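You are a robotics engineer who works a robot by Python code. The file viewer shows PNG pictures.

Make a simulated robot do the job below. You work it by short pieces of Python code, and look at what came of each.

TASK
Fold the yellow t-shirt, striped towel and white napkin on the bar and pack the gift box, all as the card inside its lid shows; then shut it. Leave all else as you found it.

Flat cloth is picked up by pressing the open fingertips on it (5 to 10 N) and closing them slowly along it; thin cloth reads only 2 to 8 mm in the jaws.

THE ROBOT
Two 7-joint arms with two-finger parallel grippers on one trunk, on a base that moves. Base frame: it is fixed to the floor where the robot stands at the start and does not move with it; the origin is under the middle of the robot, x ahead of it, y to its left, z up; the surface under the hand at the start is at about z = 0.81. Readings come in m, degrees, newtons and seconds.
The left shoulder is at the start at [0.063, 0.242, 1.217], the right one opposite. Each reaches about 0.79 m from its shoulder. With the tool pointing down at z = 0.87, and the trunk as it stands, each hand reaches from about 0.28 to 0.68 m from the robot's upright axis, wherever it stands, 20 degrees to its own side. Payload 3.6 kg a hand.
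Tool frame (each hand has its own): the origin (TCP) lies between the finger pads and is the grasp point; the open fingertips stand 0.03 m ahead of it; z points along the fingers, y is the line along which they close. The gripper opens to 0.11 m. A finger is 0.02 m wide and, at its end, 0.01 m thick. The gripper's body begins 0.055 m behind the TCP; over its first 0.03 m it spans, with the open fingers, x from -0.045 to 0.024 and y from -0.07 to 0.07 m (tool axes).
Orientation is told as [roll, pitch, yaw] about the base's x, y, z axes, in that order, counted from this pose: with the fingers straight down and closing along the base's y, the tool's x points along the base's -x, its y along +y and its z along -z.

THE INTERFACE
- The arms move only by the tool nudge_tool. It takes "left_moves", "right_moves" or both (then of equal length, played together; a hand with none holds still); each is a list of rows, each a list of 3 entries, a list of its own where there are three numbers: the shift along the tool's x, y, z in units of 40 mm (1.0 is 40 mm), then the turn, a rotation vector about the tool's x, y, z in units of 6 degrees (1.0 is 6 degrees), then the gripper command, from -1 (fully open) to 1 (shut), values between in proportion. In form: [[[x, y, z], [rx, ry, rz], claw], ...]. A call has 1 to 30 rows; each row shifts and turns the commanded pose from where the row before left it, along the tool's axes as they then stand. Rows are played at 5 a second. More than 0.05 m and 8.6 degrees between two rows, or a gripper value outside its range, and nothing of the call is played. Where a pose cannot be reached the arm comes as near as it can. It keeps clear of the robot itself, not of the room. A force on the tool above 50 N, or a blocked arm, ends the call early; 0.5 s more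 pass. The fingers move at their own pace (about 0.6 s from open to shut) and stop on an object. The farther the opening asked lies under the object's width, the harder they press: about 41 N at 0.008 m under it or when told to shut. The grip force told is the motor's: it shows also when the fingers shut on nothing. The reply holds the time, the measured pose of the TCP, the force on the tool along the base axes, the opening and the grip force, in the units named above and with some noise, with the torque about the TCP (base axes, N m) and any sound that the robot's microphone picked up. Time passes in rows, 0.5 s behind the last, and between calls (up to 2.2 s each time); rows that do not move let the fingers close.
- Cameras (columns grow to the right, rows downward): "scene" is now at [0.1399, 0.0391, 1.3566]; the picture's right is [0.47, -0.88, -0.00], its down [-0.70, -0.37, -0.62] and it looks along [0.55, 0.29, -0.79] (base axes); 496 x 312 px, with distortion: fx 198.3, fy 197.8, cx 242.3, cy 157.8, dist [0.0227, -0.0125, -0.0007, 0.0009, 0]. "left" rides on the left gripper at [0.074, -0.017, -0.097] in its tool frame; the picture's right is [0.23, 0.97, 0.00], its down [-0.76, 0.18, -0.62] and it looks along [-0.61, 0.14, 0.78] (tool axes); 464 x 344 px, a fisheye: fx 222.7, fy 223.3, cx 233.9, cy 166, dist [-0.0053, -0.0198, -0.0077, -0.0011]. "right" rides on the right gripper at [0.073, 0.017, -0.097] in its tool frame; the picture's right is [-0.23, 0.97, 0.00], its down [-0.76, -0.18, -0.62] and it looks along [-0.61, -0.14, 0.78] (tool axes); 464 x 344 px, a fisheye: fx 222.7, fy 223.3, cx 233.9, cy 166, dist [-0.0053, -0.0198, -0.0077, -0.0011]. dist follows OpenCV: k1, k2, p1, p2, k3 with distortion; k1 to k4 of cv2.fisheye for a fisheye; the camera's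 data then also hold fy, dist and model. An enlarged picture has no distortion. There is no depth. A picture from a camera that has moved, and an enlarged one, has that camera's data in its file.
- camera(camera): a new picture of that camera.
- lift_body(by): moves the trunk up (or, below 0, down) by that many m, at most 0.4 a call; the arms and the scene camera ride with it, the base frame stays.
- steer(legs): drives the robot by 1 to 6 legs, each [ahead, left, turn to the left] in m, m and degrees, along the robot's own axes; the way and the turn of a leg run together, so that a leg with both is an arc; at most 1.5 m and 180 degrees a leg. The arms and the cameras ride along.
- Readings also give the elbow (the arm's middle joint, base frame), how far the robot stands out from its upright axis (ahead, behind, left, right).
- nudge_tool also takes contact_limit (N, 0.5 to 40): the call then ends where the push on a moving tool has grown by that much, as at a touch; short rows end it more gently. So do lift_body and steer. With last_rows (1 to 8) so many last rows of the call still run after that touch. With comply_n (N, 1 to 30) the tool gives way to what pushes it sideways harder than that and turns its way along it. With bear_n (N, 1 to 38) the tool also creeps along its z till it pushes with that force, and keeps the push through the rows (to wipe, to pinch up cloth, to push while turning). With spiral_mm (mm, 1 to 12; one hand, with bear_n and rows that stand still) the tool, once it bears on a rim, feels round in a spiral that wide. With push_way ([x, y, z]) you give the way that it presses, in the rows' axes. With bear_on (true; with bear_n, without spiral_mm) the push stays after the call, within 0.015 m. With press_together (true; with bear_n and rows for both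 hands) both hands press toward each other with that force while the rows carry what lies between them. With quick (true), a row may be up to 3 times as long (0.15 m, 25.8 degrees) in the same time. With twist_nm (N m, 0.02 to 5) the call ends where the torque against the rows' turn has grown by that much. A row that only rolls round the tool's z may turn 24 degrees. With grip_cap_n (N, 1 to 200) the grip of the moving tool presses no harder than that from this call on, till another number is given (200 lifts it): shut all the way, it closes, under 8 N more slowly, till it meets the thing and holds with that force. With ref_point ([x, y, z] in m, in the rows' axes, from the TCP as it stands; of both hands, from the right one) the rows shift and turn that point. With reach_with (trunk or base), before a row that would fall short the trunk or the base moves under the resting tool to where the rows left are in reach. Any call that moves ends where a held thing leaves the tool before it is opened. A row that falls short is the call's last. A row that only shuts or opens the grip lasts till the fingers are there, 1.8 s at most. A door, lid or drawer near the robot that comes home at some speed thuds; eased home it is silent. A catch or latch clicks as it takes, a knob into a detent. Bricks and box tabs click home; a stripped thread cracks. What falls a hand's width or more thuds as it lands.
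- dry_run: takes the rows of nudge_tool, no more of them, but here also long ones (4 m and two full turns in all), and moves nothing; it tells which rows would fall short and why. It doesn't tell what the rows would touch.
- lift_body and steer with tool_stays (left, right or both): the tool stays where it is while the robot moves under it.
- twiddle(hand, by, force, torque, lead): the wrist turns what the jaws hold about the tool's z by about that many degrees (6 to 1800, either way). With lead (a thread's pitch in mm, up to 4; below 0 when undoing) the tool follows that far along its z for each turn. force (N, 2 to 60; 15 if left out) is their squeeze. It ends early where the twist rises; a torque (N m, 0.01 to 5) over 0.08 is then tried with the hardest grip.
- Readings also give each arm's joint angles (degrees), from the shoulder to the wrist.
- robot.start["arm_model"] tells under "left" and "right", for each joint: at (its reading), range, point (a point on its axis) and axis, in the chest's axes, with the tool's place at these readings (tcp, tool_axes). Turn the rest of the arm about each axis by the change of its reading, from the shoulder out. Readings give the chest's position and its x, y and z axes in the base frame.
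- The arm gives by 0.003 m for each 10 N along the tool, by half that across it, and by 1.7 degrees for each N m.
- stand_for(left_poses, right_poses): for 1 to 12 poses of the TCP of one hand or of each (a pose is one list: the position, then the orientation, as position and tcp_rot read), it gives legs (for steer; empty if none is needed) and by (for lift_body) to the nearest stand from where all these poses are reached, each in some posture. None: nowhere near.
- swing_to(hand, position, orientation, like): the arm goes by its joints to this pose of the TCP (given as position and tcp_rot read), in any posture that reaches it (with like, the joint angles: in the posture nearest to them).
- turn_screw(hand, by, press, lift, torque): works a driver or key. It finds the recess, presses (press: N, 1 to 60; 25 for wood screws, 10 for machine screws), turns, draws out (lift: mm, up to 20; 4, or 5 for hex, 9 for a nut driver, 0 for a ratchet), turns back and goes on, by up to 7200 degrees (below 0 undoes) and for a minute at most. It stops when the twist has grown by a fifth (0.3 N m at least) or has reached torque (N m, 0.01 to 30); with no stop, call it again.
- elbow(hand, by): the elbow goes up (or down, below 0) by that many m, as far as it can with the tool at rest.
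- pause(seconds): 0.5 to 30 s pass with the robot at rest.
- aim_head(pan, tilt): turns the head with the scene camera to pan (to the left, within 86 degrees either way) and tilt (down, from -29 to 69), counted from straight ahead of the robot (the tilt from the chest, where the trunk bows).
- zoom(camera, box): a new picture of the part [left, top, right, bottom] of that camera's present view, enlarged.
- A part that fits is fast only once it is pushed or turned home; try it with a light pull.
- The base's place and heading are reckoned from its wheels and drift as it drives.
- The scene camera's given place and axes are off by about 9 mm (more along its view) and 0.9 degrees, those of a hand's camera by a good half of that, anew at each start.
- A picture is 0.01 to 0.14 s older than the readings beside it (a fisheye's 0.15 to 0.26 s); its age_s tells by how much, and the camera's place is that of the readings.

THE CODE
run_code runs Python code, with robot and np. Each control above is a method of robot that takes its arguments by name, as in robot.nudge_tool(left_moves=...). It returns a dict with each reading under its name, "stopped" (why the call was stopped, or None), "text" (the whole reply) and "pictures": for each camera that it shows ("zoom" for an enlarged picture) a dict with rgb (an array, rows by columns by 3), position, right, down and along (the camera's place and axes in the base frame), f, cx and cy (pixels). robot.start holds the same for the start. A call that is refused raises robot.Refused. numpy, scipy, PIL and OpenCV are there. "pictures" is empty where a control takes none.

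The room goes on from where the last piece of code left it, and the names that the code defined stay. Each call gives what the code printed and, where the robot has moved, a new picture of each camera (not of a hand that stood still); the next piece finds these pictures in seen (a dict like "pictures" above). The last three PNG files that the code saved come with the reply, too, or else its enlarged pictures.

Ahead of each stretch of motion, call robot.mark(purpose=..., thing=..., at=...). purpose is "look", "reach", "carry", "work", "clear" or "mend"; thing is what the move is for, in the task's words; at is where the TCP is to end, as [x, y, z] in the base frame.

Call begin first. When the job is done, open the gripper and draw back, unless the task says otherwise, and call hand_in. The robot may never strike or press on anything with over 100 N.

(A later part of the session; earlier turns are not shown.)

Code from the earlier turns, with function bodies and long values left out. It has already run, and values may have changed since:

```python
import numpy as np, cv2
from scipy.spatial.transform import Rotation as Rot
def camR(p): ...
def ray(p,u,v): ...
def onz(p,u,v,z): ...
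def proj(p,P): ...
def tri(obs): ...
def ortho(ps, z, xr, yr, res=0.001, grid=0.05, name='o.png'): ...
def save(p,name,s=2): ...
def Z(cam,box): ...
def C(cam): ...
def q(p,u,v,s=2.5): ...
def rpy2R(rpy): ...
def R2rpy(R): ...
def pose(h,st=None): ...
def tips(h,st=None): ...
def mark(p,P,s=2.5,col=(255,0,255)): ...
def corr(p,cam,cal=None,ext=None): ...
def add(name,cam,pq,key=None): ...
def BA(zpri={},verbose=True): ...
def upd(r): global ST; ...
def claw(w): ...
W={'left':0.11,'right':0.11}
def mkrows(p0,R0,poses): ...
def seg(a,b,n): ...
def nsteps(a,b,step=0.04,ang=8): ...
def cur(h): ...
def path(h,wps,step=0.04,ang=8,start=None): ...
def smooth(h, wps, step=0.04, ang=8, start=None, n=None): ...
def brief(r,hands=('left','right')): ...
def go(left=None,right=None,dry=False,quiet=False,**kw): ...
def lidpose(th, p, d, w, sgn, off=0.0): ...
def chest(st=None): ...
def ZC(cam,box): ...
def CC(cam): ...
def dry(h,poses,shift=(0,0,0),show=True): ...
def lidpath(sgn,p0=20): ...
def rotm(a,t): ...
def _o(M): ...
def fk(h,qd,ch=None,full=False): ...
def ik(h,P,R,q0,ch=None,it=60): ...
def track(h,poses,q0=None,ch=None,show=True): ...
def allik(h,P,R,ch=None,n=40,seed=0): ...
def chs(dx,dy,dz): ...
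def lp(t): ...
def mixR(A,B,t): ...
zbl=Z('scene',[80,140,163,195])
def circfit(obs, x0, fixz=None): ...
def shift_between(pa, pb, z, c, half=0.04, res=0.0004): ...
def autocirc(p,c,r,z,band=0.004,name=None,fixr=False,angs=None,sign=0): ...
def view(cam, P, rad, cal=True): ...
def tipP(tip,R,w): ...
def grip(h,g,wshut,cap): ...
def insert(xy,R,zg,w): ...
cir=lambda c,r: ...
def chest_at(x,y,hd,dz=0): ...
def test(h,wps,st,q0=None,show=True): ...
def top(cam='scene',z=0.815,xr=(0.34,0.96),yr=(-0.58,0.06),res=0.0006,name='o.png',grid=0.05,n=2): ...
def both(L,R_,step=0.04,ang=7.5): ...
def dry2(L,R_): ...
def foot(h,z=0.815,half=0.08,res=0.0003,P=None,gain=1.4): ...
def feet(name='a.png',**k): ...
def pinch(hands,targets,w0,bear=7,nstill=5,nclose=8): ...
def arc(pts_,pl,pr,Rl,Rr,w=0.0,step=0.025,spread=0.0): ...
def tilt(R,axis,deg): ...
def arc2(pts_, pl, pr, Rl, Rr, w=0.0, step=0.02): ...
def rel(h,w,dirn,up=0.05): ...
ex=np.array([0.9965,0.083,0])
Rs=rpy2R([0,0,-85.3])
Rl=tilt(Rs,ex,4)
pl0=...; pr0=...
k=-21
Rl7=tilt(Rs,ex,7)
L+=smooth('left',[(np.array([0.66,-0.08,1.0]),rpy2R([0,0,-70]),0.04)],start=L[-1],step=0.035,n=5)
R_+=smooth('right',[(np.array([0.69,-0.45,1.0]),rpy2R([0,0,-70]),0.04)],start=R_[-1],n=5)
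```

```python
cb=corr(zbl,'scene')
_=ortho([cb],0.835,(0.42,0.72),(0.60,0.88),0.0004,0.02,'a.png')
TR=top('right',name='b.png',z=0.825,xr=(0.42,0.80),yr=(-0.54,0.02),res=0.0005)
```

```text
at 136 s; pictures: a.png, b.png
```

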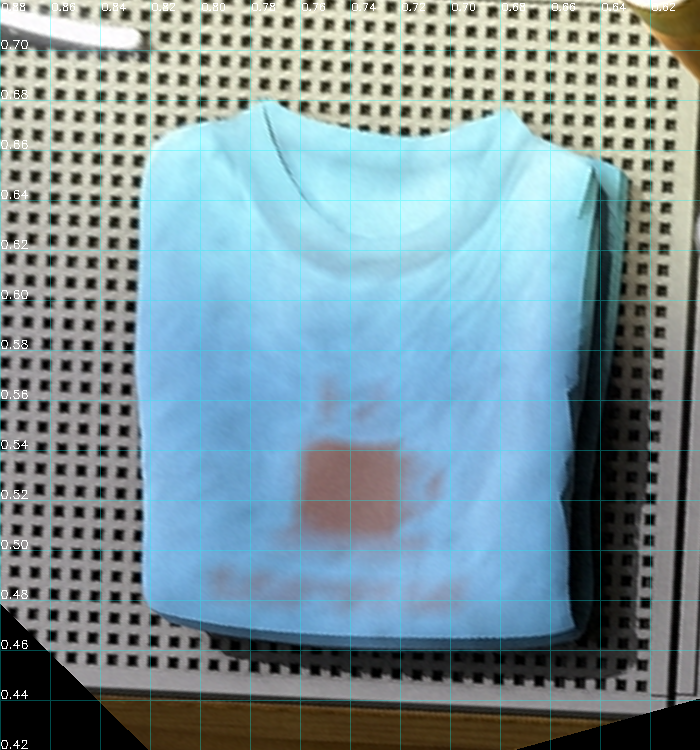

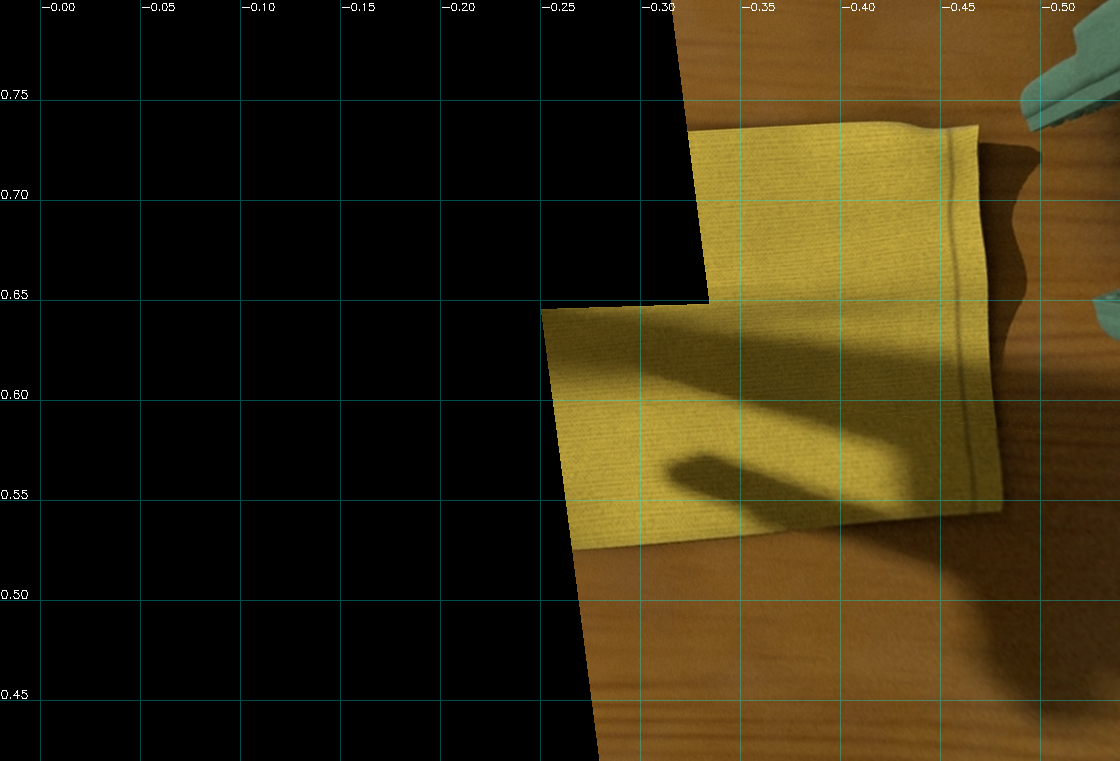

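```python
gl=np.array([0.701,-0.097]);gr=np.array([0.734,-0.445])
L,R_=both([tipP([gl[0]-0.005,gl[1]-0.003,0.89],Rl,0.044),tipP([*gl,0.845],Rl,0.044)],[tipP([gr[0]-0.005,gr[1],0.89],Rs,0.044),tipP([*gr,0.85],Rs,0.044)],step=0.035)
t=dry2(L,R_)
robot.mark(purpose='mend',thing='yellow t-shirt: strip too wide',at=[0.70,-0.097,0.845])
r=go(left=L,right=R_)
feet(z=0.825)
```

```text
every row is in reach
t 138.0 stopped: None
  left [0.7018, -0.0991, 0.8745] [-0.3, 3.8, -85.1] F [0.0, 0.1, 0.1] w 0.0434 g 0.1 J [77.6, 24.5, -93.3, 77.5, 102.6, -95.0, -0.5] el [0.523, 0.1022, 1.1417]
  right [0.7342, -0.4451, 0.8798] [-0.1, -0.2, -85.4] F [0.0, -0.2, 0.2] w 0.043 g 0.0 J [89.1, 27.3, -111.2, 70.6, -109.6, 76.9, -72.6] el [0.524, -0.604, 1.191]
  > left joints allow a turn about the tool's z of: [170.0, -190.0]
  > right joints allow a turn about the tool's z of: [270.0, -100.0]
at 138 s; pictures: scene, right, left, a.png
```

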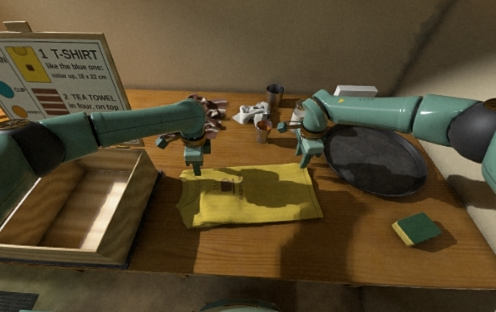

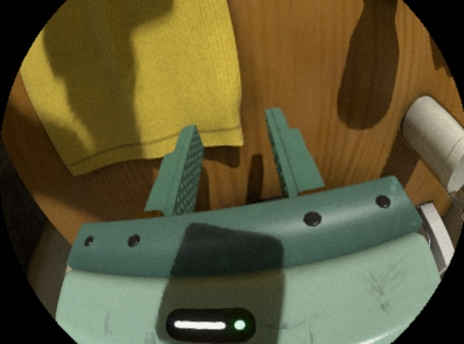

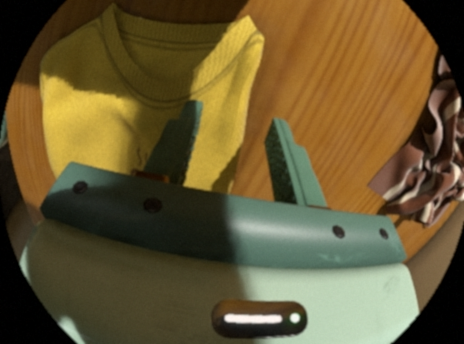

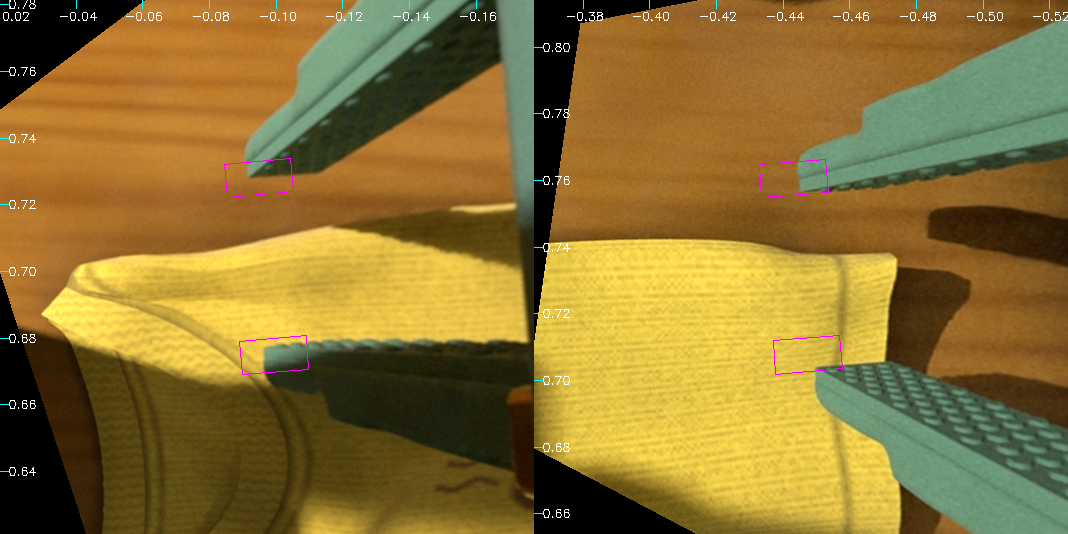

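```python
def pinch2(targets,w0,bear=6,nstill=3,nclose=7,side=None,wend=0.006):
    # side[h]: +1 keeps the finger at tool +y still, -1 the one at -y, 0 closes both
    hands=list(targets); side=side or {}
    r=go(**{h:[(np.array(targets[h][0]),targets[h][1],w0)] for h in hands},quiet=True)
    rows={}
    for h in hands:
        dw=(w0-wend)/nclose; s=side.get(h,0)
        rows[h+'_moves']=[[[0,0,0],[0,0,0],claw(w0)]]*nstill+[[[0,s*dw/2/0.04,0],[0,0,0],claw(w0-dw*(i+1))] for i in range(nclose)]+[[[0,0,0],[0,0,0],1.0]]*2
    r=upd(robot.nudge_tool(**rows,bear_n=bear))
    for h in hands: W[h]=0.0
    brief(r,hands); return r
gl=gl+[0.004,0];gr=gr+[0.003,0]
r=pinch2(dict(left=tipP([*gl,0.821],Rl,0)[:2],right=tipP([*gr,0.823],Rs,0)[:2]),0.044,side=dict(left=-1,right=-1))
save(view('left',[*gl,0.82],0.07),'a.png',1.8);save(view('right',[*gr,0.82],0.07),'b.png',1.8)
```

```text
t 146.1 stopped: None
  left [0.6864, -0.0992, 0.842] [0.3, 4.0, -85.6] F [0.3, 0.3, 8.3] w 0.0035 g 40.8 J [73.9, 24.7, -94.1, 78.3, 97.3, -91.4, -0.6] el [0.516, 0.103, 1.123]
  right [0.7179, -0.4458, 0.8476] [0.4, 0.3, -85.4] F [1.6, 0.5, 5.3] w 0.007 g 5.6 J [85.4, 28.3, -111.4, 72.3, -111.5, 72.5, -69.0] el [0.5192, -0.6089, 1.1731]
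  > left joints allow a turn about the tool's z of: [170.0, -170.0]
  > right joints allow a turn about the tool's z of: [260.0, -100.0]
at 146 s; pictures: scene, right, left, a.png, b.png
```

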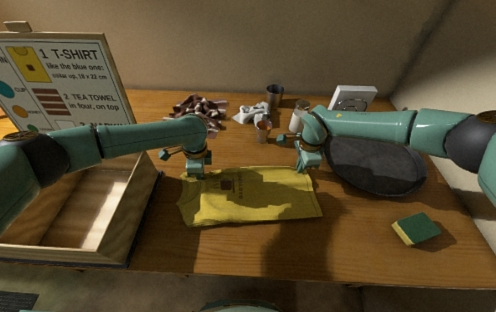

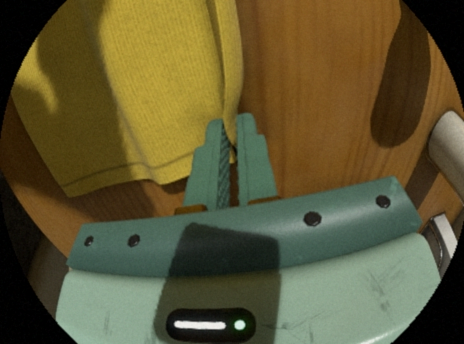

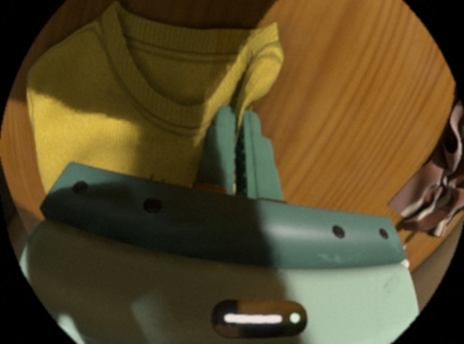

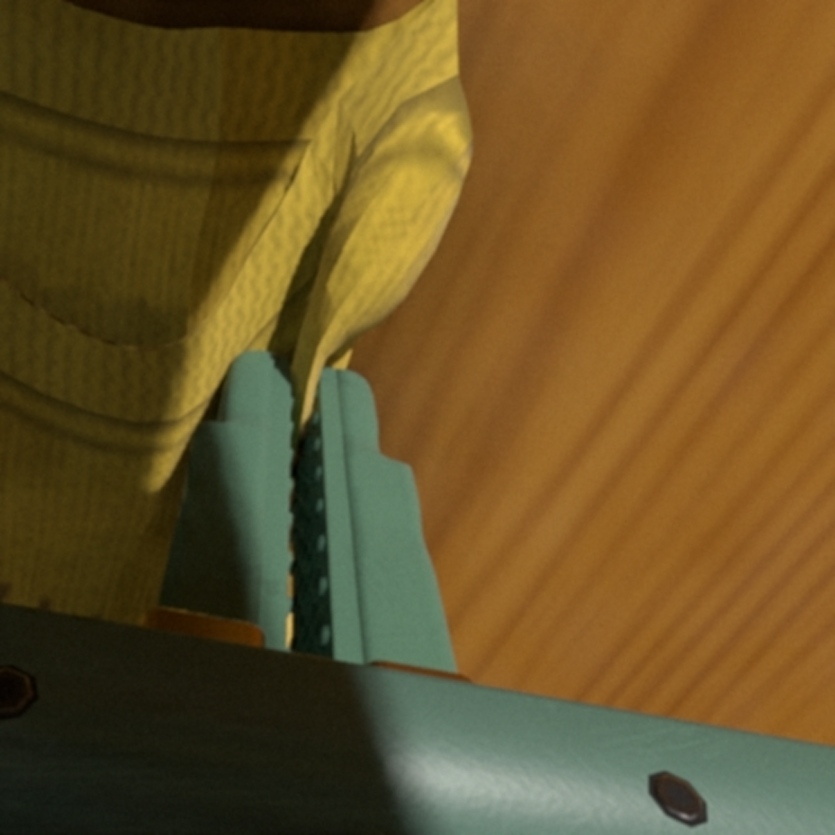

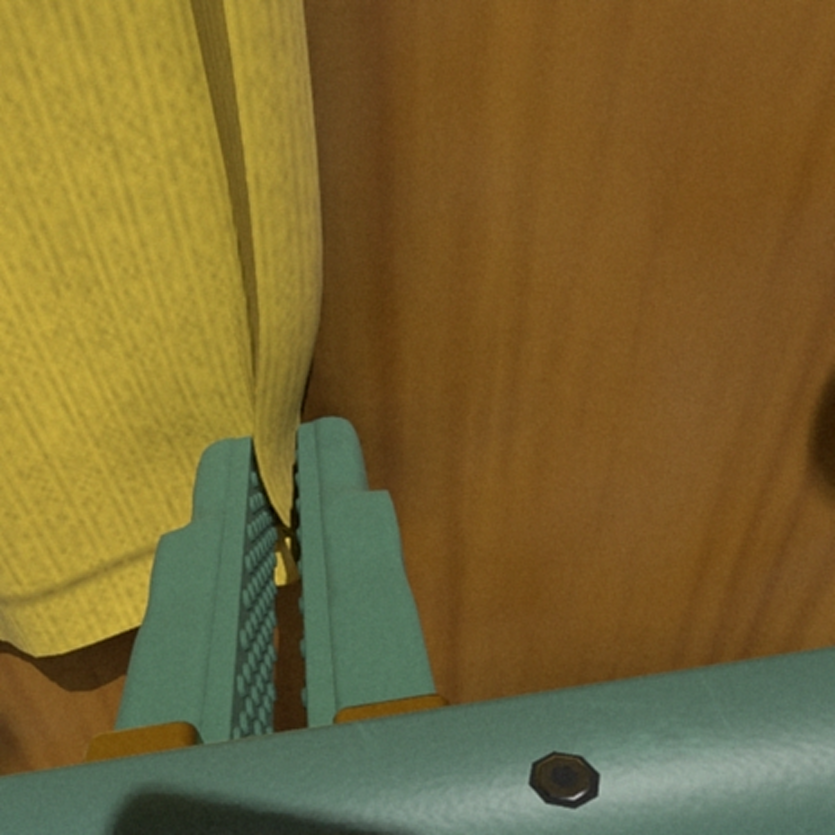

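```python
pl0=np.array([0.6862,-0.097,0]);pr0=np.array([0.718,-0.446,0])
L,R_=arc2([(-0.004,0.024,0),(-0.04,0.08,0),(-0.10,0.14,0),(-0.16,0.186,0),(-0.188,0.176,0),(-0.203,0.155,0)],pl0,pr0,Rl,Rs,step=0.022)
t=dry2(L,R_)
if 'every' in t:
    r=go(left=L,right=R_)
    save(view('scene',[0.52,-0.27,0.88],0.27),'a.png',2.5)
    save(ZC('right',[150,0,300,130]),'b.png',1.8)
    save(ZC('left',[190,30,320,200]),'c.png',1.8)
```

```text
every row is in reach
t 149.6 stopped: None
  left [0.4838, -0.1171, 0.994] [-0.4, 3.9, -85.2] F [0.2, -0.2, -0.2] w 0.0035 g 41.3 J [95.9, 35.1, -102.0, 135.7, 114.8, -102.9, 48.4] el [0.515, 0.1551, 1.23]
  right [0.5163, -0.4633, 0.9945] [-0.2, 0.1, -85.3] F [0.1, 0.2, 0.2] w 0.0024 g 41.4 J [106.7, 56.4, -113.9, 135.3, -122.9, 89.7, -43.1] el [0.431, -0.729, 1.2609]
  > left joints allow a turn about the tool's z of: [250.0, -130.0]
  > right joints allow a turn about the tool's z of: [250.0, -140.0]
at 150 s; pictures: scene, right, left, a.png, b.png, c.png
```

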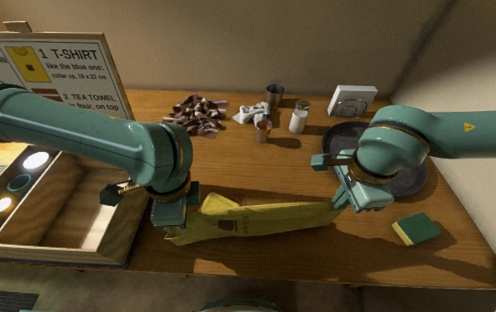

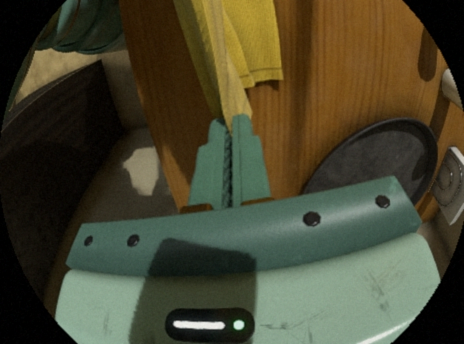

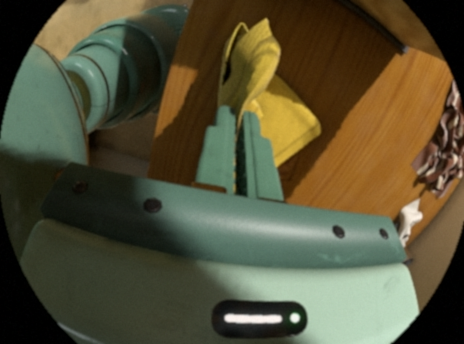

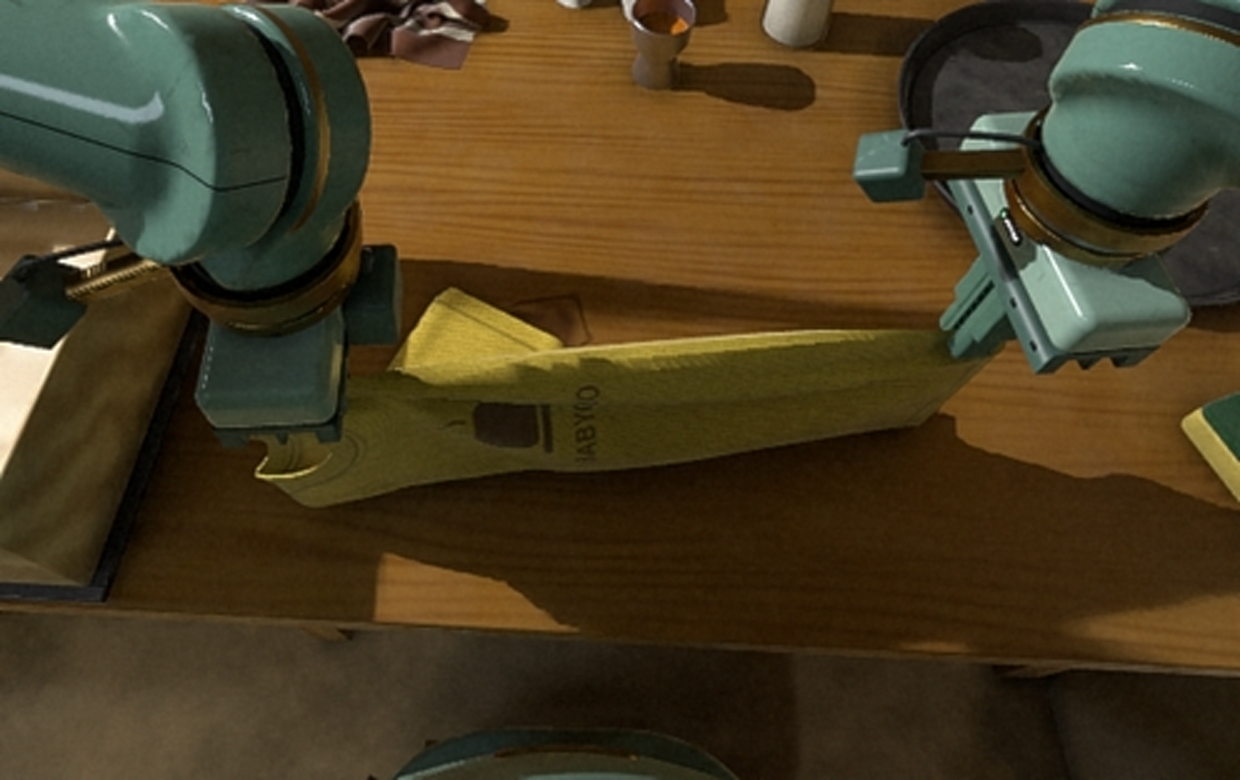

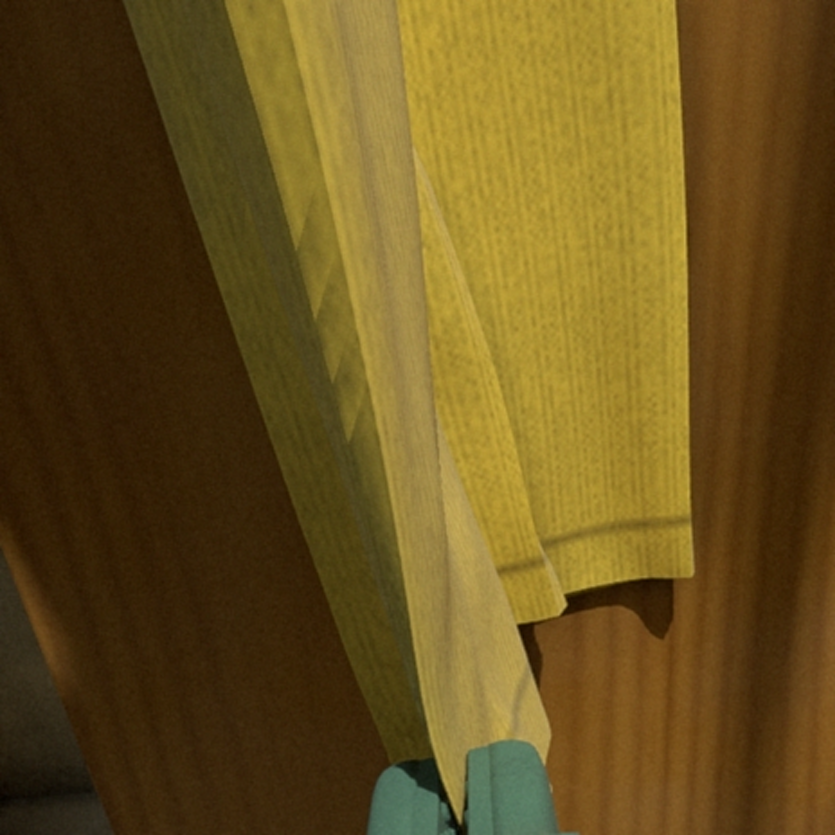

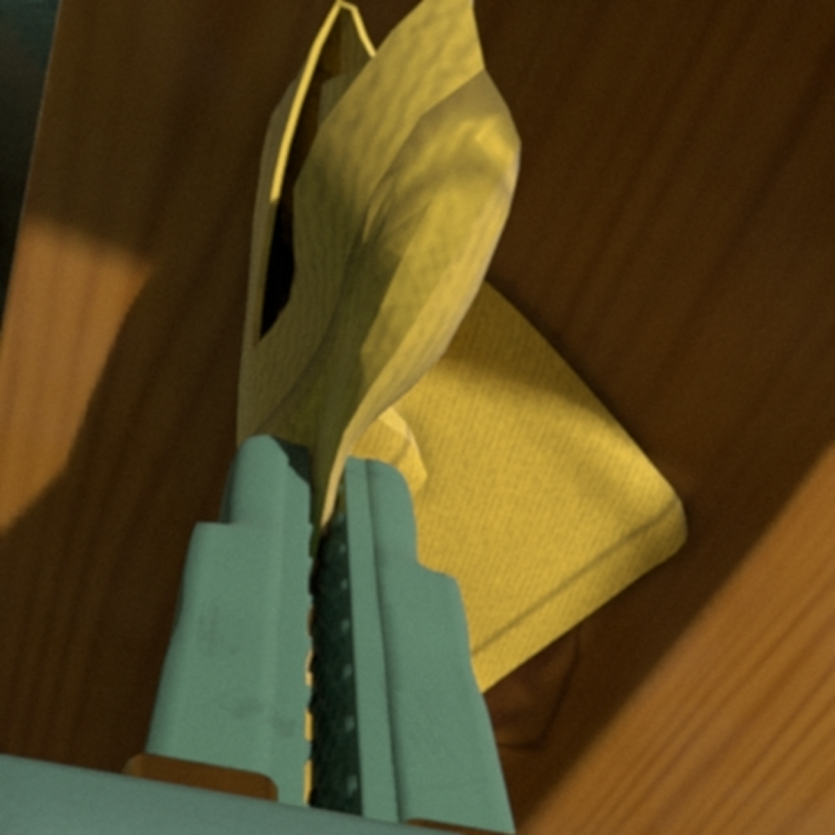

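```python
v=ZC('right',[150,0,300,130])
for u,w_ in[(692,577),(677,5),(565,605),(415,150)]: print(onz(*q(v,u,w_,1.8),0.82))
_=ortho([v],0.82,(0.44,0.66),(-0.52,-0.28),0.0003,0.02,'a.png')
v=ZC('left',[190,30,320,200]); print(onz(*q(v,686,520,1.8),0.82))
_=ortho([v],0.82,(0.42,0.70),(-0.28,-0.0),0.0003,0.02,'b.png')
```

```text
[ 0.5755 -0.479   0.82  ]
[ 0.5721 -0.3653  0.82  ]
[ 0.5398 -0.4816  0.82  ]
[ 0.5152 -0.3796  0.82  ]
[ 0.6206 -0.1402  0.82  ]
at 150 s; pictures: a.png, b.png
```

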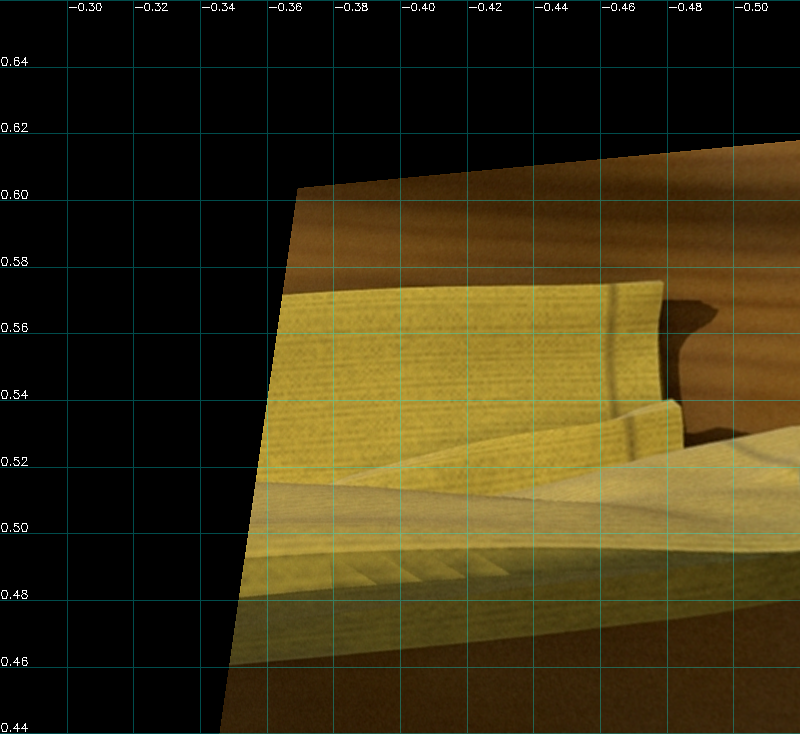

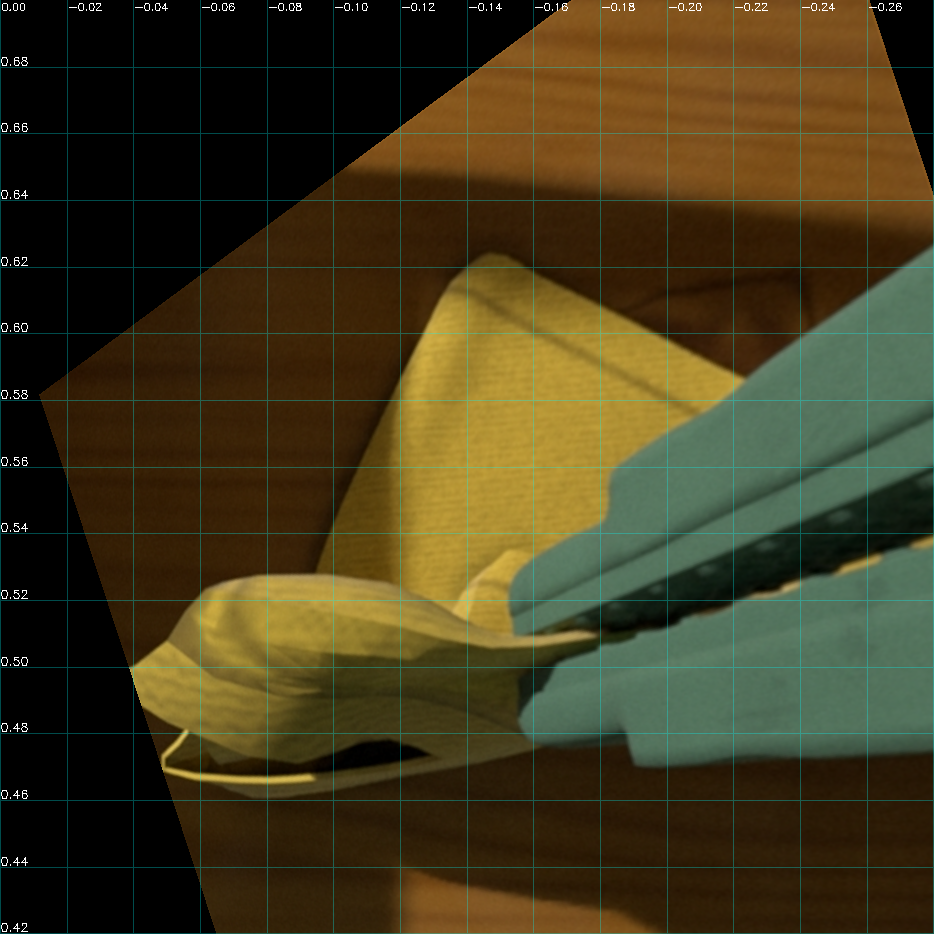

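```python
k=-21
L,R_=arc2([(-0.165,0.138,0.1*k),(-0.118,0.092,0.35*k),(-0.08,0.055,0.65*k),(-0.046,0.024,0.95*k),(-0.036,0.019,k)],pl0,pr0,Rl7,Rs,step=0.018)
t=dry2(L,R_)
if 'every' in t:
    r=go(left=L,right=R_)
    TS=top(name='a.png',z=0.825,xr=(0.42,0.80),yr=(-0.54,0.02),res=0.0005)
```

```text
every row is in reach
t 153.7 stopped: None
  left [0.6614, -0.1021, 0.8581] [-20.8, 6.7, -87.8] F [-0.2, 0.6, -0.1] w 0.0035 g 41.1 J [76.7, 17.7, -96.1, 63.6, 125.4, -109.0, -4.4] el [0.5299, 0.0659, 1.1328]
  right [0.6927, -0.4486, 0.8569] [-20.8, -0.1, -85.2] F [0.5, 0.7, 0.0] w 0.0024 g 41.1 J [85.8, 19.5, -115.4, 54.8, -99.3, 95.0, -92.1] el [0.5341, -0.564, 1.171]
  > left joints allow a turn about the tool's z of: [180.0, -200.0]
  > right joints allow a turn about the tool's z of: [270.0, -80.0]
at 154 s; pictures: scene, right, left, a.png
```

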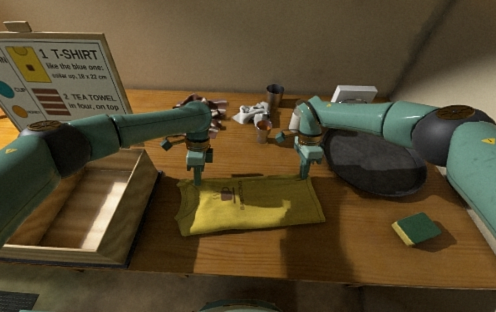

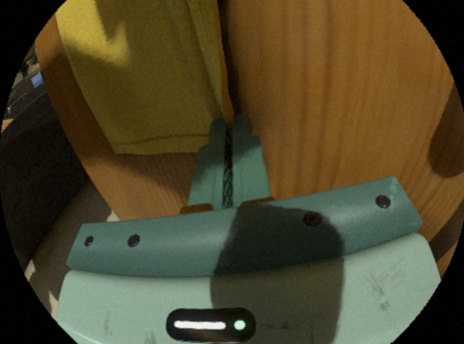

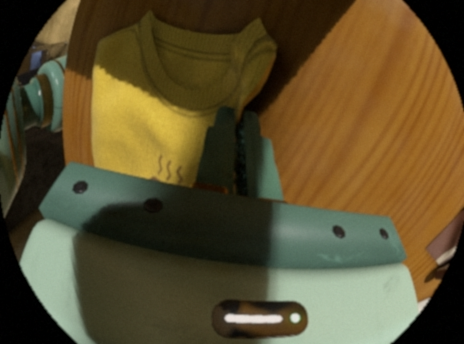

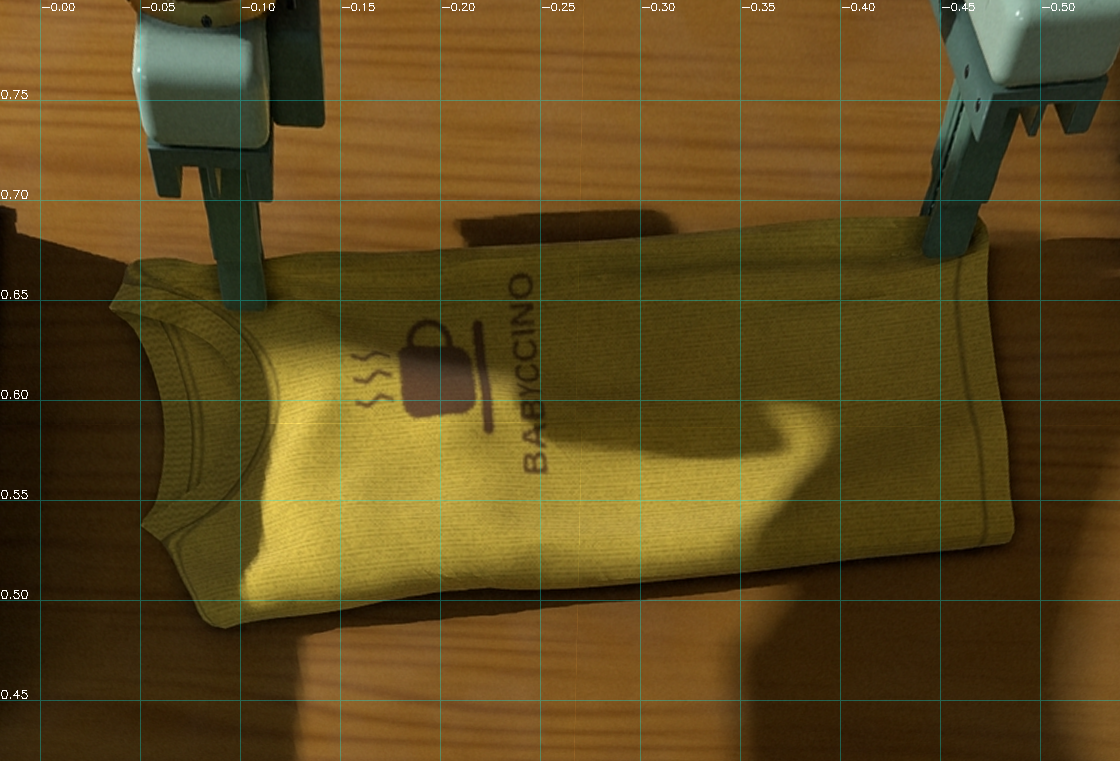

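```python
robot.mark(purpose='clear',thing='yellow t-shirt',at=[0.58,-0.12,0.98])
L=rel('left',0.024,ex*0.012);R_=rel('right',0.024,ex*0.012)
L+=smooth('left',[(np.array([0.60,-0.11,0.99]),rpy2R([0,0,-55]),0.04)],start=L[-1],n=6);R_+=smooth('right',[(np.array([0.69,-0.43,0.99]),rpy2R([0,0,-115]),0.04)],start=R_[-1],n=6)
t=dry2(L,R_)
r=go(left=L,right=R_)
TS=top(name='a.png',z=0.825,xr=(0.42,0.80),yr=(-0.54,0.02),res=0.0005)
```

```text
every row is in reach
t 157.3 stopped: None
  left [0.601, -0.1099, 0.9899] [-0.3, 0.0, -55.0] F [0.2, 0.0, 0.0] w 0.0406 g 0.1 J [94.8, 36.6, -99.2, 113.1, 115.1, -97.4, 51.9] el [0.51, 0.162, 1.2259]
  right [0.6906, -0.4293, 0.9905] [-0.2, -0.1, -114.9] F [0.0, 0.3, 0.3] w 0.0406 g 0.0 J [102.0, 35.0, -108.8, 92.1, -111.5, 88.8, -35.9] el [0.508, -0.6409, 1.256]
  > left joints allow a turn about the tool's z of: [250.0, -140.0]
  > right joints allow a turn about the tool's z of: [230.0, -140.0]
at 157 s; pictures: scene, right, left, a.png
```

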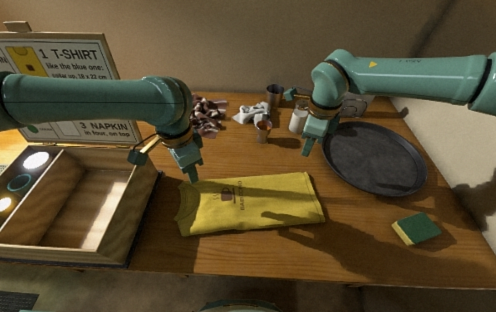

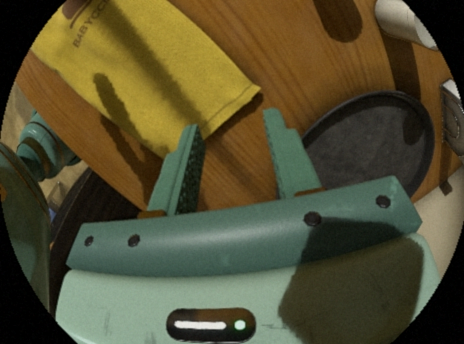

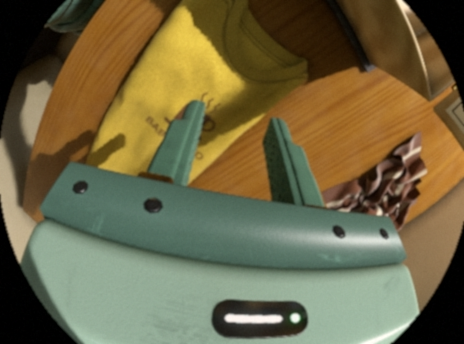

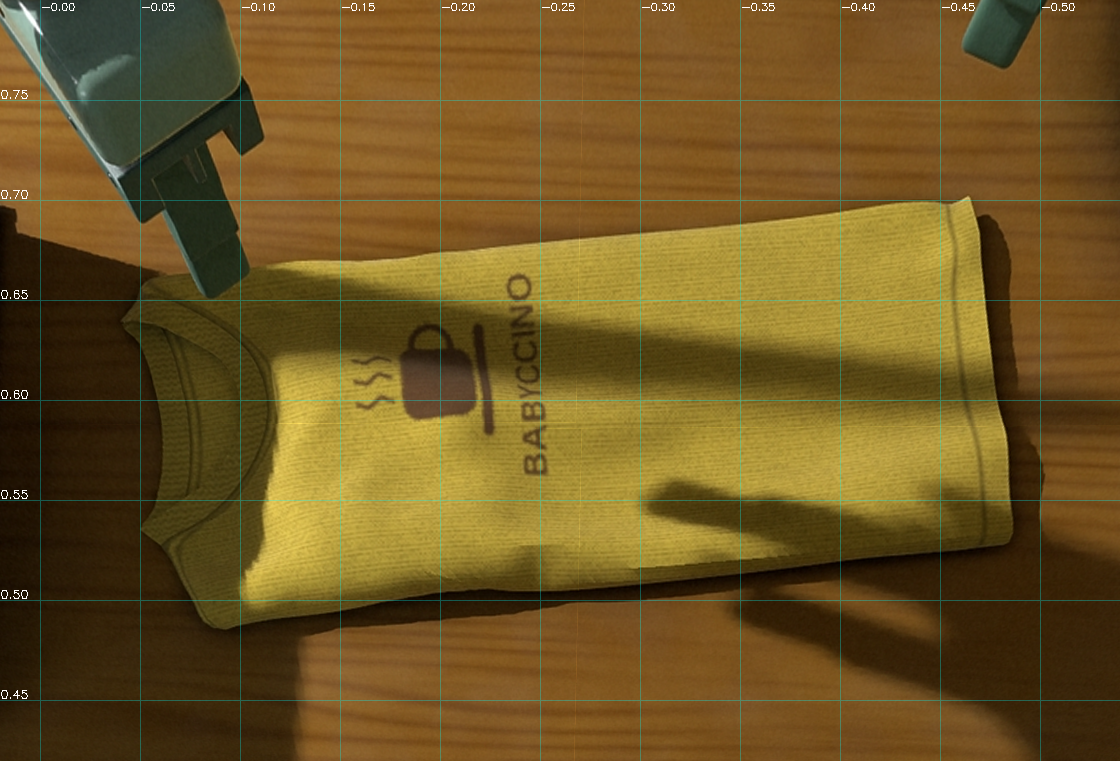

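```python
ex=np.array([0.9954,0.096,0]); eyy=np.array([-0.096,0.9954,0])
cm=np.array([0.594,-0.266,0]); hs=0.069
RLc=tilt(rpy2R([0,0,5.5]),eyy,-7); RRc=tilt(rpy2R([0,0,-174.5]),eyy,7)
print(RLc[:,2],RRc[:,2])
gl=cm-ex*hs; gr=cm+ex*hs
L,R_=both([tipP(gl+[-0.005,0.03,0.91],tilt(rpy2R([0,0,-5]),eyy,-7),0.046),tipP(gl+[0,0,0.845],RLc,0.046)],[tipP(gr+[0.01,-0.03,0.91],tilt(rpy2R([0,0,-165]),eyy,7),0.046),tipP(gr+[0,0,0.845],RRc,0.046)],step=0.035)
# the whole carry, for the dry run
def pair(c,yaw,hs,lean=0,out=7,w=0.0):
    # c: middle of the fingertips; yaw: that of the left hand; lean: tips lead along the left hand's +y
    Rz=Rot.from_euler('z',yaw,degrees=True).as_matrix(); e=Rz[:,0]; f=Rz[:,1]
    Rl_=tilt(tilt(rpy2R([0,0,yaw]),f,-out),e,lean); Rr_=tilt(tilt(rpy2R([0,0,yaw-180]),f,out),e,lean)
    return tipP(np.array(c)-e*hs,Rl_,w),tipP(np.array(c)+e*hs,Rr_,w)
seq=[pair(cm+[0,0,0.817],5.5,hs),pair(cm+[0,0,1.05],5.5,hs),pair([0.58,-0.25,1.14],-45,hs),pair([0.56,-0.24,1.175],-93,hs)]
t=dry2(L+[s[0] for s in seq],R_+[s[1] for s in seq])
```

```text
[ 0.1213  0.0117 -0.9925] [-0.1213 -0.0117 -0.9925]
every row is in reach
at 157 s; pictures: scene
```

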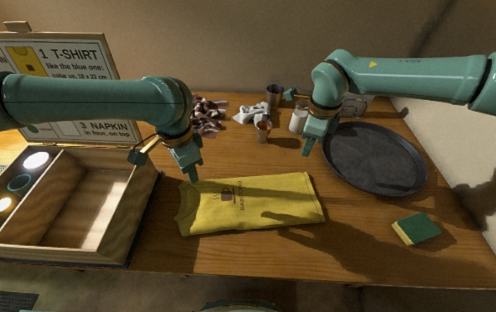

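```python
sh=np.array([-0.02,0.38,0])
seq2=[pair(np.array(c)-sh,-93,hs,lean) for c,lean in[([0.65,0.165,1.175],12),([0.665,0.16,1.04],14),([0.57,0.165,0.935],7),([0.48,0.17,0.865],0)]]
print(seq2[1][0][1][:,2])
t=dry2(L+[s[0] for s in seq+seq2],R_+[s[1] for s in seq+seq2])
robot.mark(purpose='reach',thing='yellow t-shirt',at=[0.525,-0.272,0.848])
r=go(left=L,right=R_)
feet(z=0.825)
```

```text
[ 0.2334 -0.1343 -0.9631]
every row is in reach
t 159.7 stopped: None
  left [0.5225, -0.2731, 0.8744] [0.5, -6.9, 5.7] F [-0.2, -0.2, -0.2] w 0.0465 g 0.1 J [86.2, 2.8, -113.7, 103.8, 92.4, -86.3, 139.4] el [0.548, -0.013, 1.1721]
  right [0.6659, -0.2588, 0.8745] [0.2, -7.0, -174.5] F [0.2, 0.0, -0.3] w 0.0465 g 0.1 J [83.0, 5.4, -103.9, 66.9, -116.9, 89.6, 30.1] el [0.542, -0.486, 1.159]
  > left joints allow a turn about the tool's z of: [310.0, -30.0]
  > right joints allow a turn about the tool's z of: [160.0, -200.0]
at 160 s; pictures: scene, right, left, a.png
```

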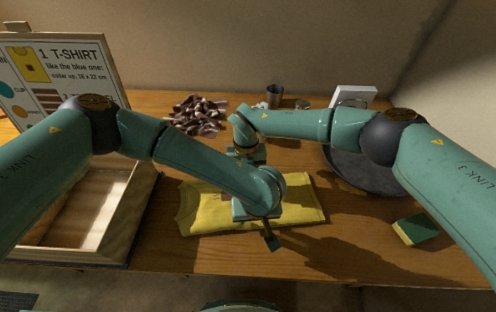

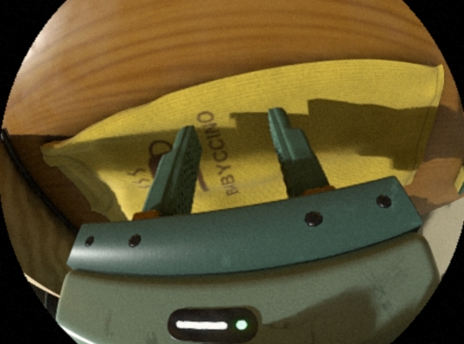

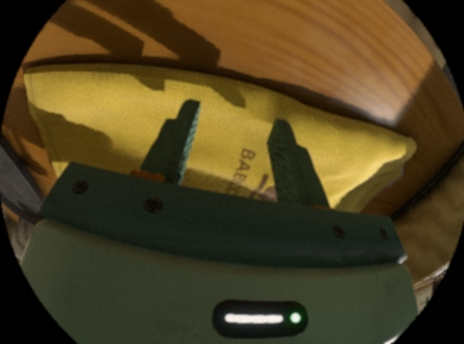

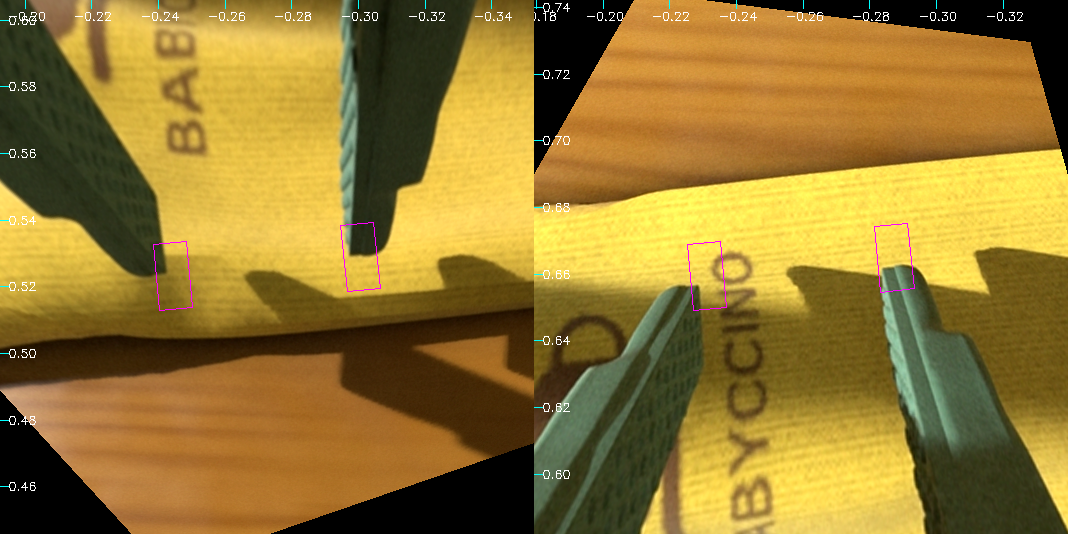

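```python
cm=cm+ex*0.002; hs=0.071; gl=cm-ex*hs; gr=cm+ex*hs
robot.mark(purpose='work',thing='yellow t-shirt: fold in half',at=[0.525,-0.272,0.848])
r=pinch2(dict(left=tipP(gl+[0,0,0.823],RLc,0)[:2],right=tipP(gr+[0,0,0.824],RRc,0)[:2]),0.046,bear=8,nclose=8)
save(view('left',gl+[0,0,0.82],0.07),'a.png',1.8);save(view('right',gr+[0,0,0.82],0.07),'b.png',1.8)
```

```text
t 164.5 stopped: stopped in row 10 (right hand): the held thing left the tool; the commanded pose is now the measured one
  left [0.5225, -0.2736, 0.8433] [-0.2, -7.0, 5.2] F [0.3, 0.2, 3.1] w 0.0105 g 1.5 J [82.0, 2.7, -115.2, 100.6, 87.2, -83.7, 137.1] el [0.542, -0.0131, 1.1491]
  right [0.6698, -0.258, 0.8466] [-0.3, -6.9, -174.4] F [0.1, -0.2, 2.7] w 0.0136 g 0.2 J [79.7, 3.8, -104.2, 61.7, -116.9, 86.6, 28.3] el [0.5372, -0.4771, 1.1419]
  > left joints allow a turn about the tool's z of: [310.0, -30.0]
  > right joints allow a turn about the tool's z of: [160.0, -200.0]
  > stopped in row 10 (right hand): the held thing left the tool; the commanded pose is now the measured one
at 165 s; pictures: scene, right, left, a.png, b.png
```

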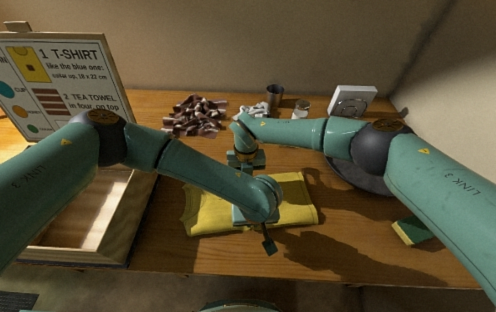

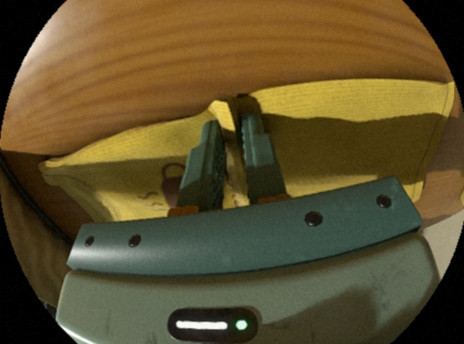

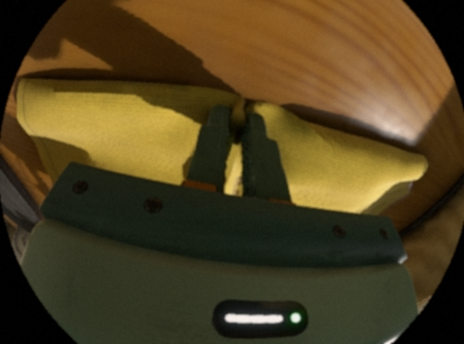

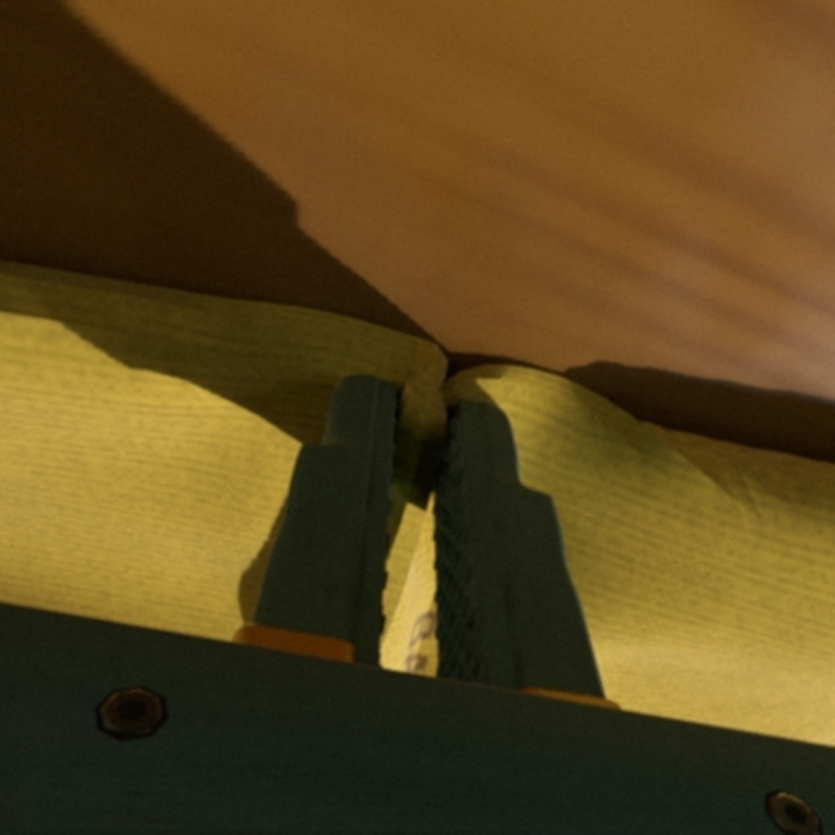

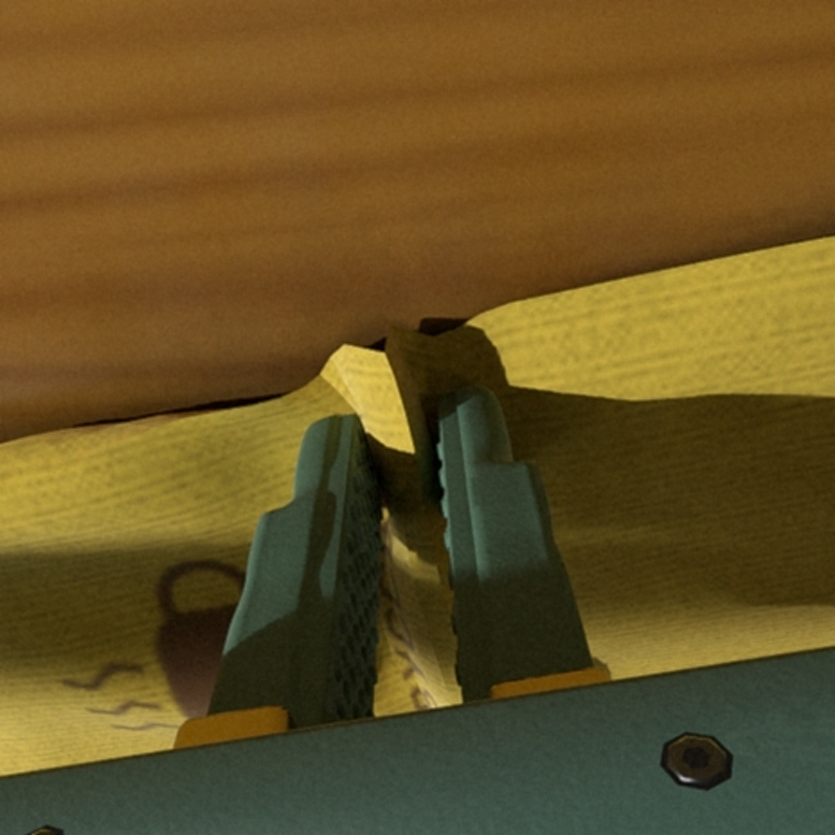

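```python
def shut(hands,bear=6):
    rows={h+'_moves':[[[0,0,0],[0,0,0],1.0]]*3 for h in hands}
    r=upd(robot.nudge_tool(**rows,bear_n=bear)); brief(r,hands)
    for h in hands: W[h]=0.0
    return r
r=shut(['left','right'])
if min(r['left_width'],r['right_width'])>0.002 and not r['stopped']:
    cm=(pose('left')[0]+pose('right')[0])/2*[1,1,0]
    hs=np.linalg.norm((pose('left')[0]+pose('left')[1][:,2]*0.03-pose('right')[0]-pose('right')[1][:,2]*0.03)[:2])/2; print(cm,hs)
    s=[pair(cm+[0,0,z],5.5,hs) for z in(0.84,0.93)]
    L,R_=both([a[0] for a in s],[a[1] for a in s],step=0.02)
    r=go(left=L,right=R_)
    save(view('scene',[0.6,-0.27,0.87],0.24),'a.png',2.3)
```

```text
t 166.1 stopped: None
  left [0.5225, -0.2734, 0.8431] [-0.3, -7.0, 5.3] F [0.2, -0.4, 5.9] w 0.0038 g 41.3 J [81.9, 2.7, -115.2, 100.5, 87.0, -83.6, 137.2] el [0.5421, -0.0131, 1.148]
  right [0.6697, -0.2576, 0.8463] [-0.3, -6.9, -174.5] F [1.0, -0.1, 5.3] w 0.0066 g 25.6 J [79.6, 3.6, -104.2, 61.5, -116.9, 86.6, 28.2] el [0.5371, -0.4762, 1.142]
  > left joints allow a turn about the tool's z of: [310.0, -30.0]
  > right joints allow a turn about the tool's z of: [160.0, -200.0]
[ 0.5961 -0.2655  0.    ] 0.07039530647522249
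t 167.9 stopped: None
  left [0.5228, -0.2718, 0.9576] [-0.2, -7.0, 5.3] F [0.3, 0.0, -0.2] w 0.0038 g 41.0 J [97.4, 4.7, -108.2, 111.5, 104.2, -89.7, 141.4] el [0.555, -0.0028, 1.235]
  right [0.6691, -0.2593, 0.9576] [-0.3, -6.9, -174.4] F [0.0, -0.1, 0.0] w 0.0066 g 26.1 J [92.3, 8.4, -101.7, 74.3, -113.3, 96.4, 29.9] el [0.55, -0.5028, 1.2099]
  > left joints allow a turn about the tool's z of: [330.0, -30.0]
  > right joints allow a turn about the tool's z of: [160.0, -200.0]
at 168 s; pictures: scene, right, left, a.png
```

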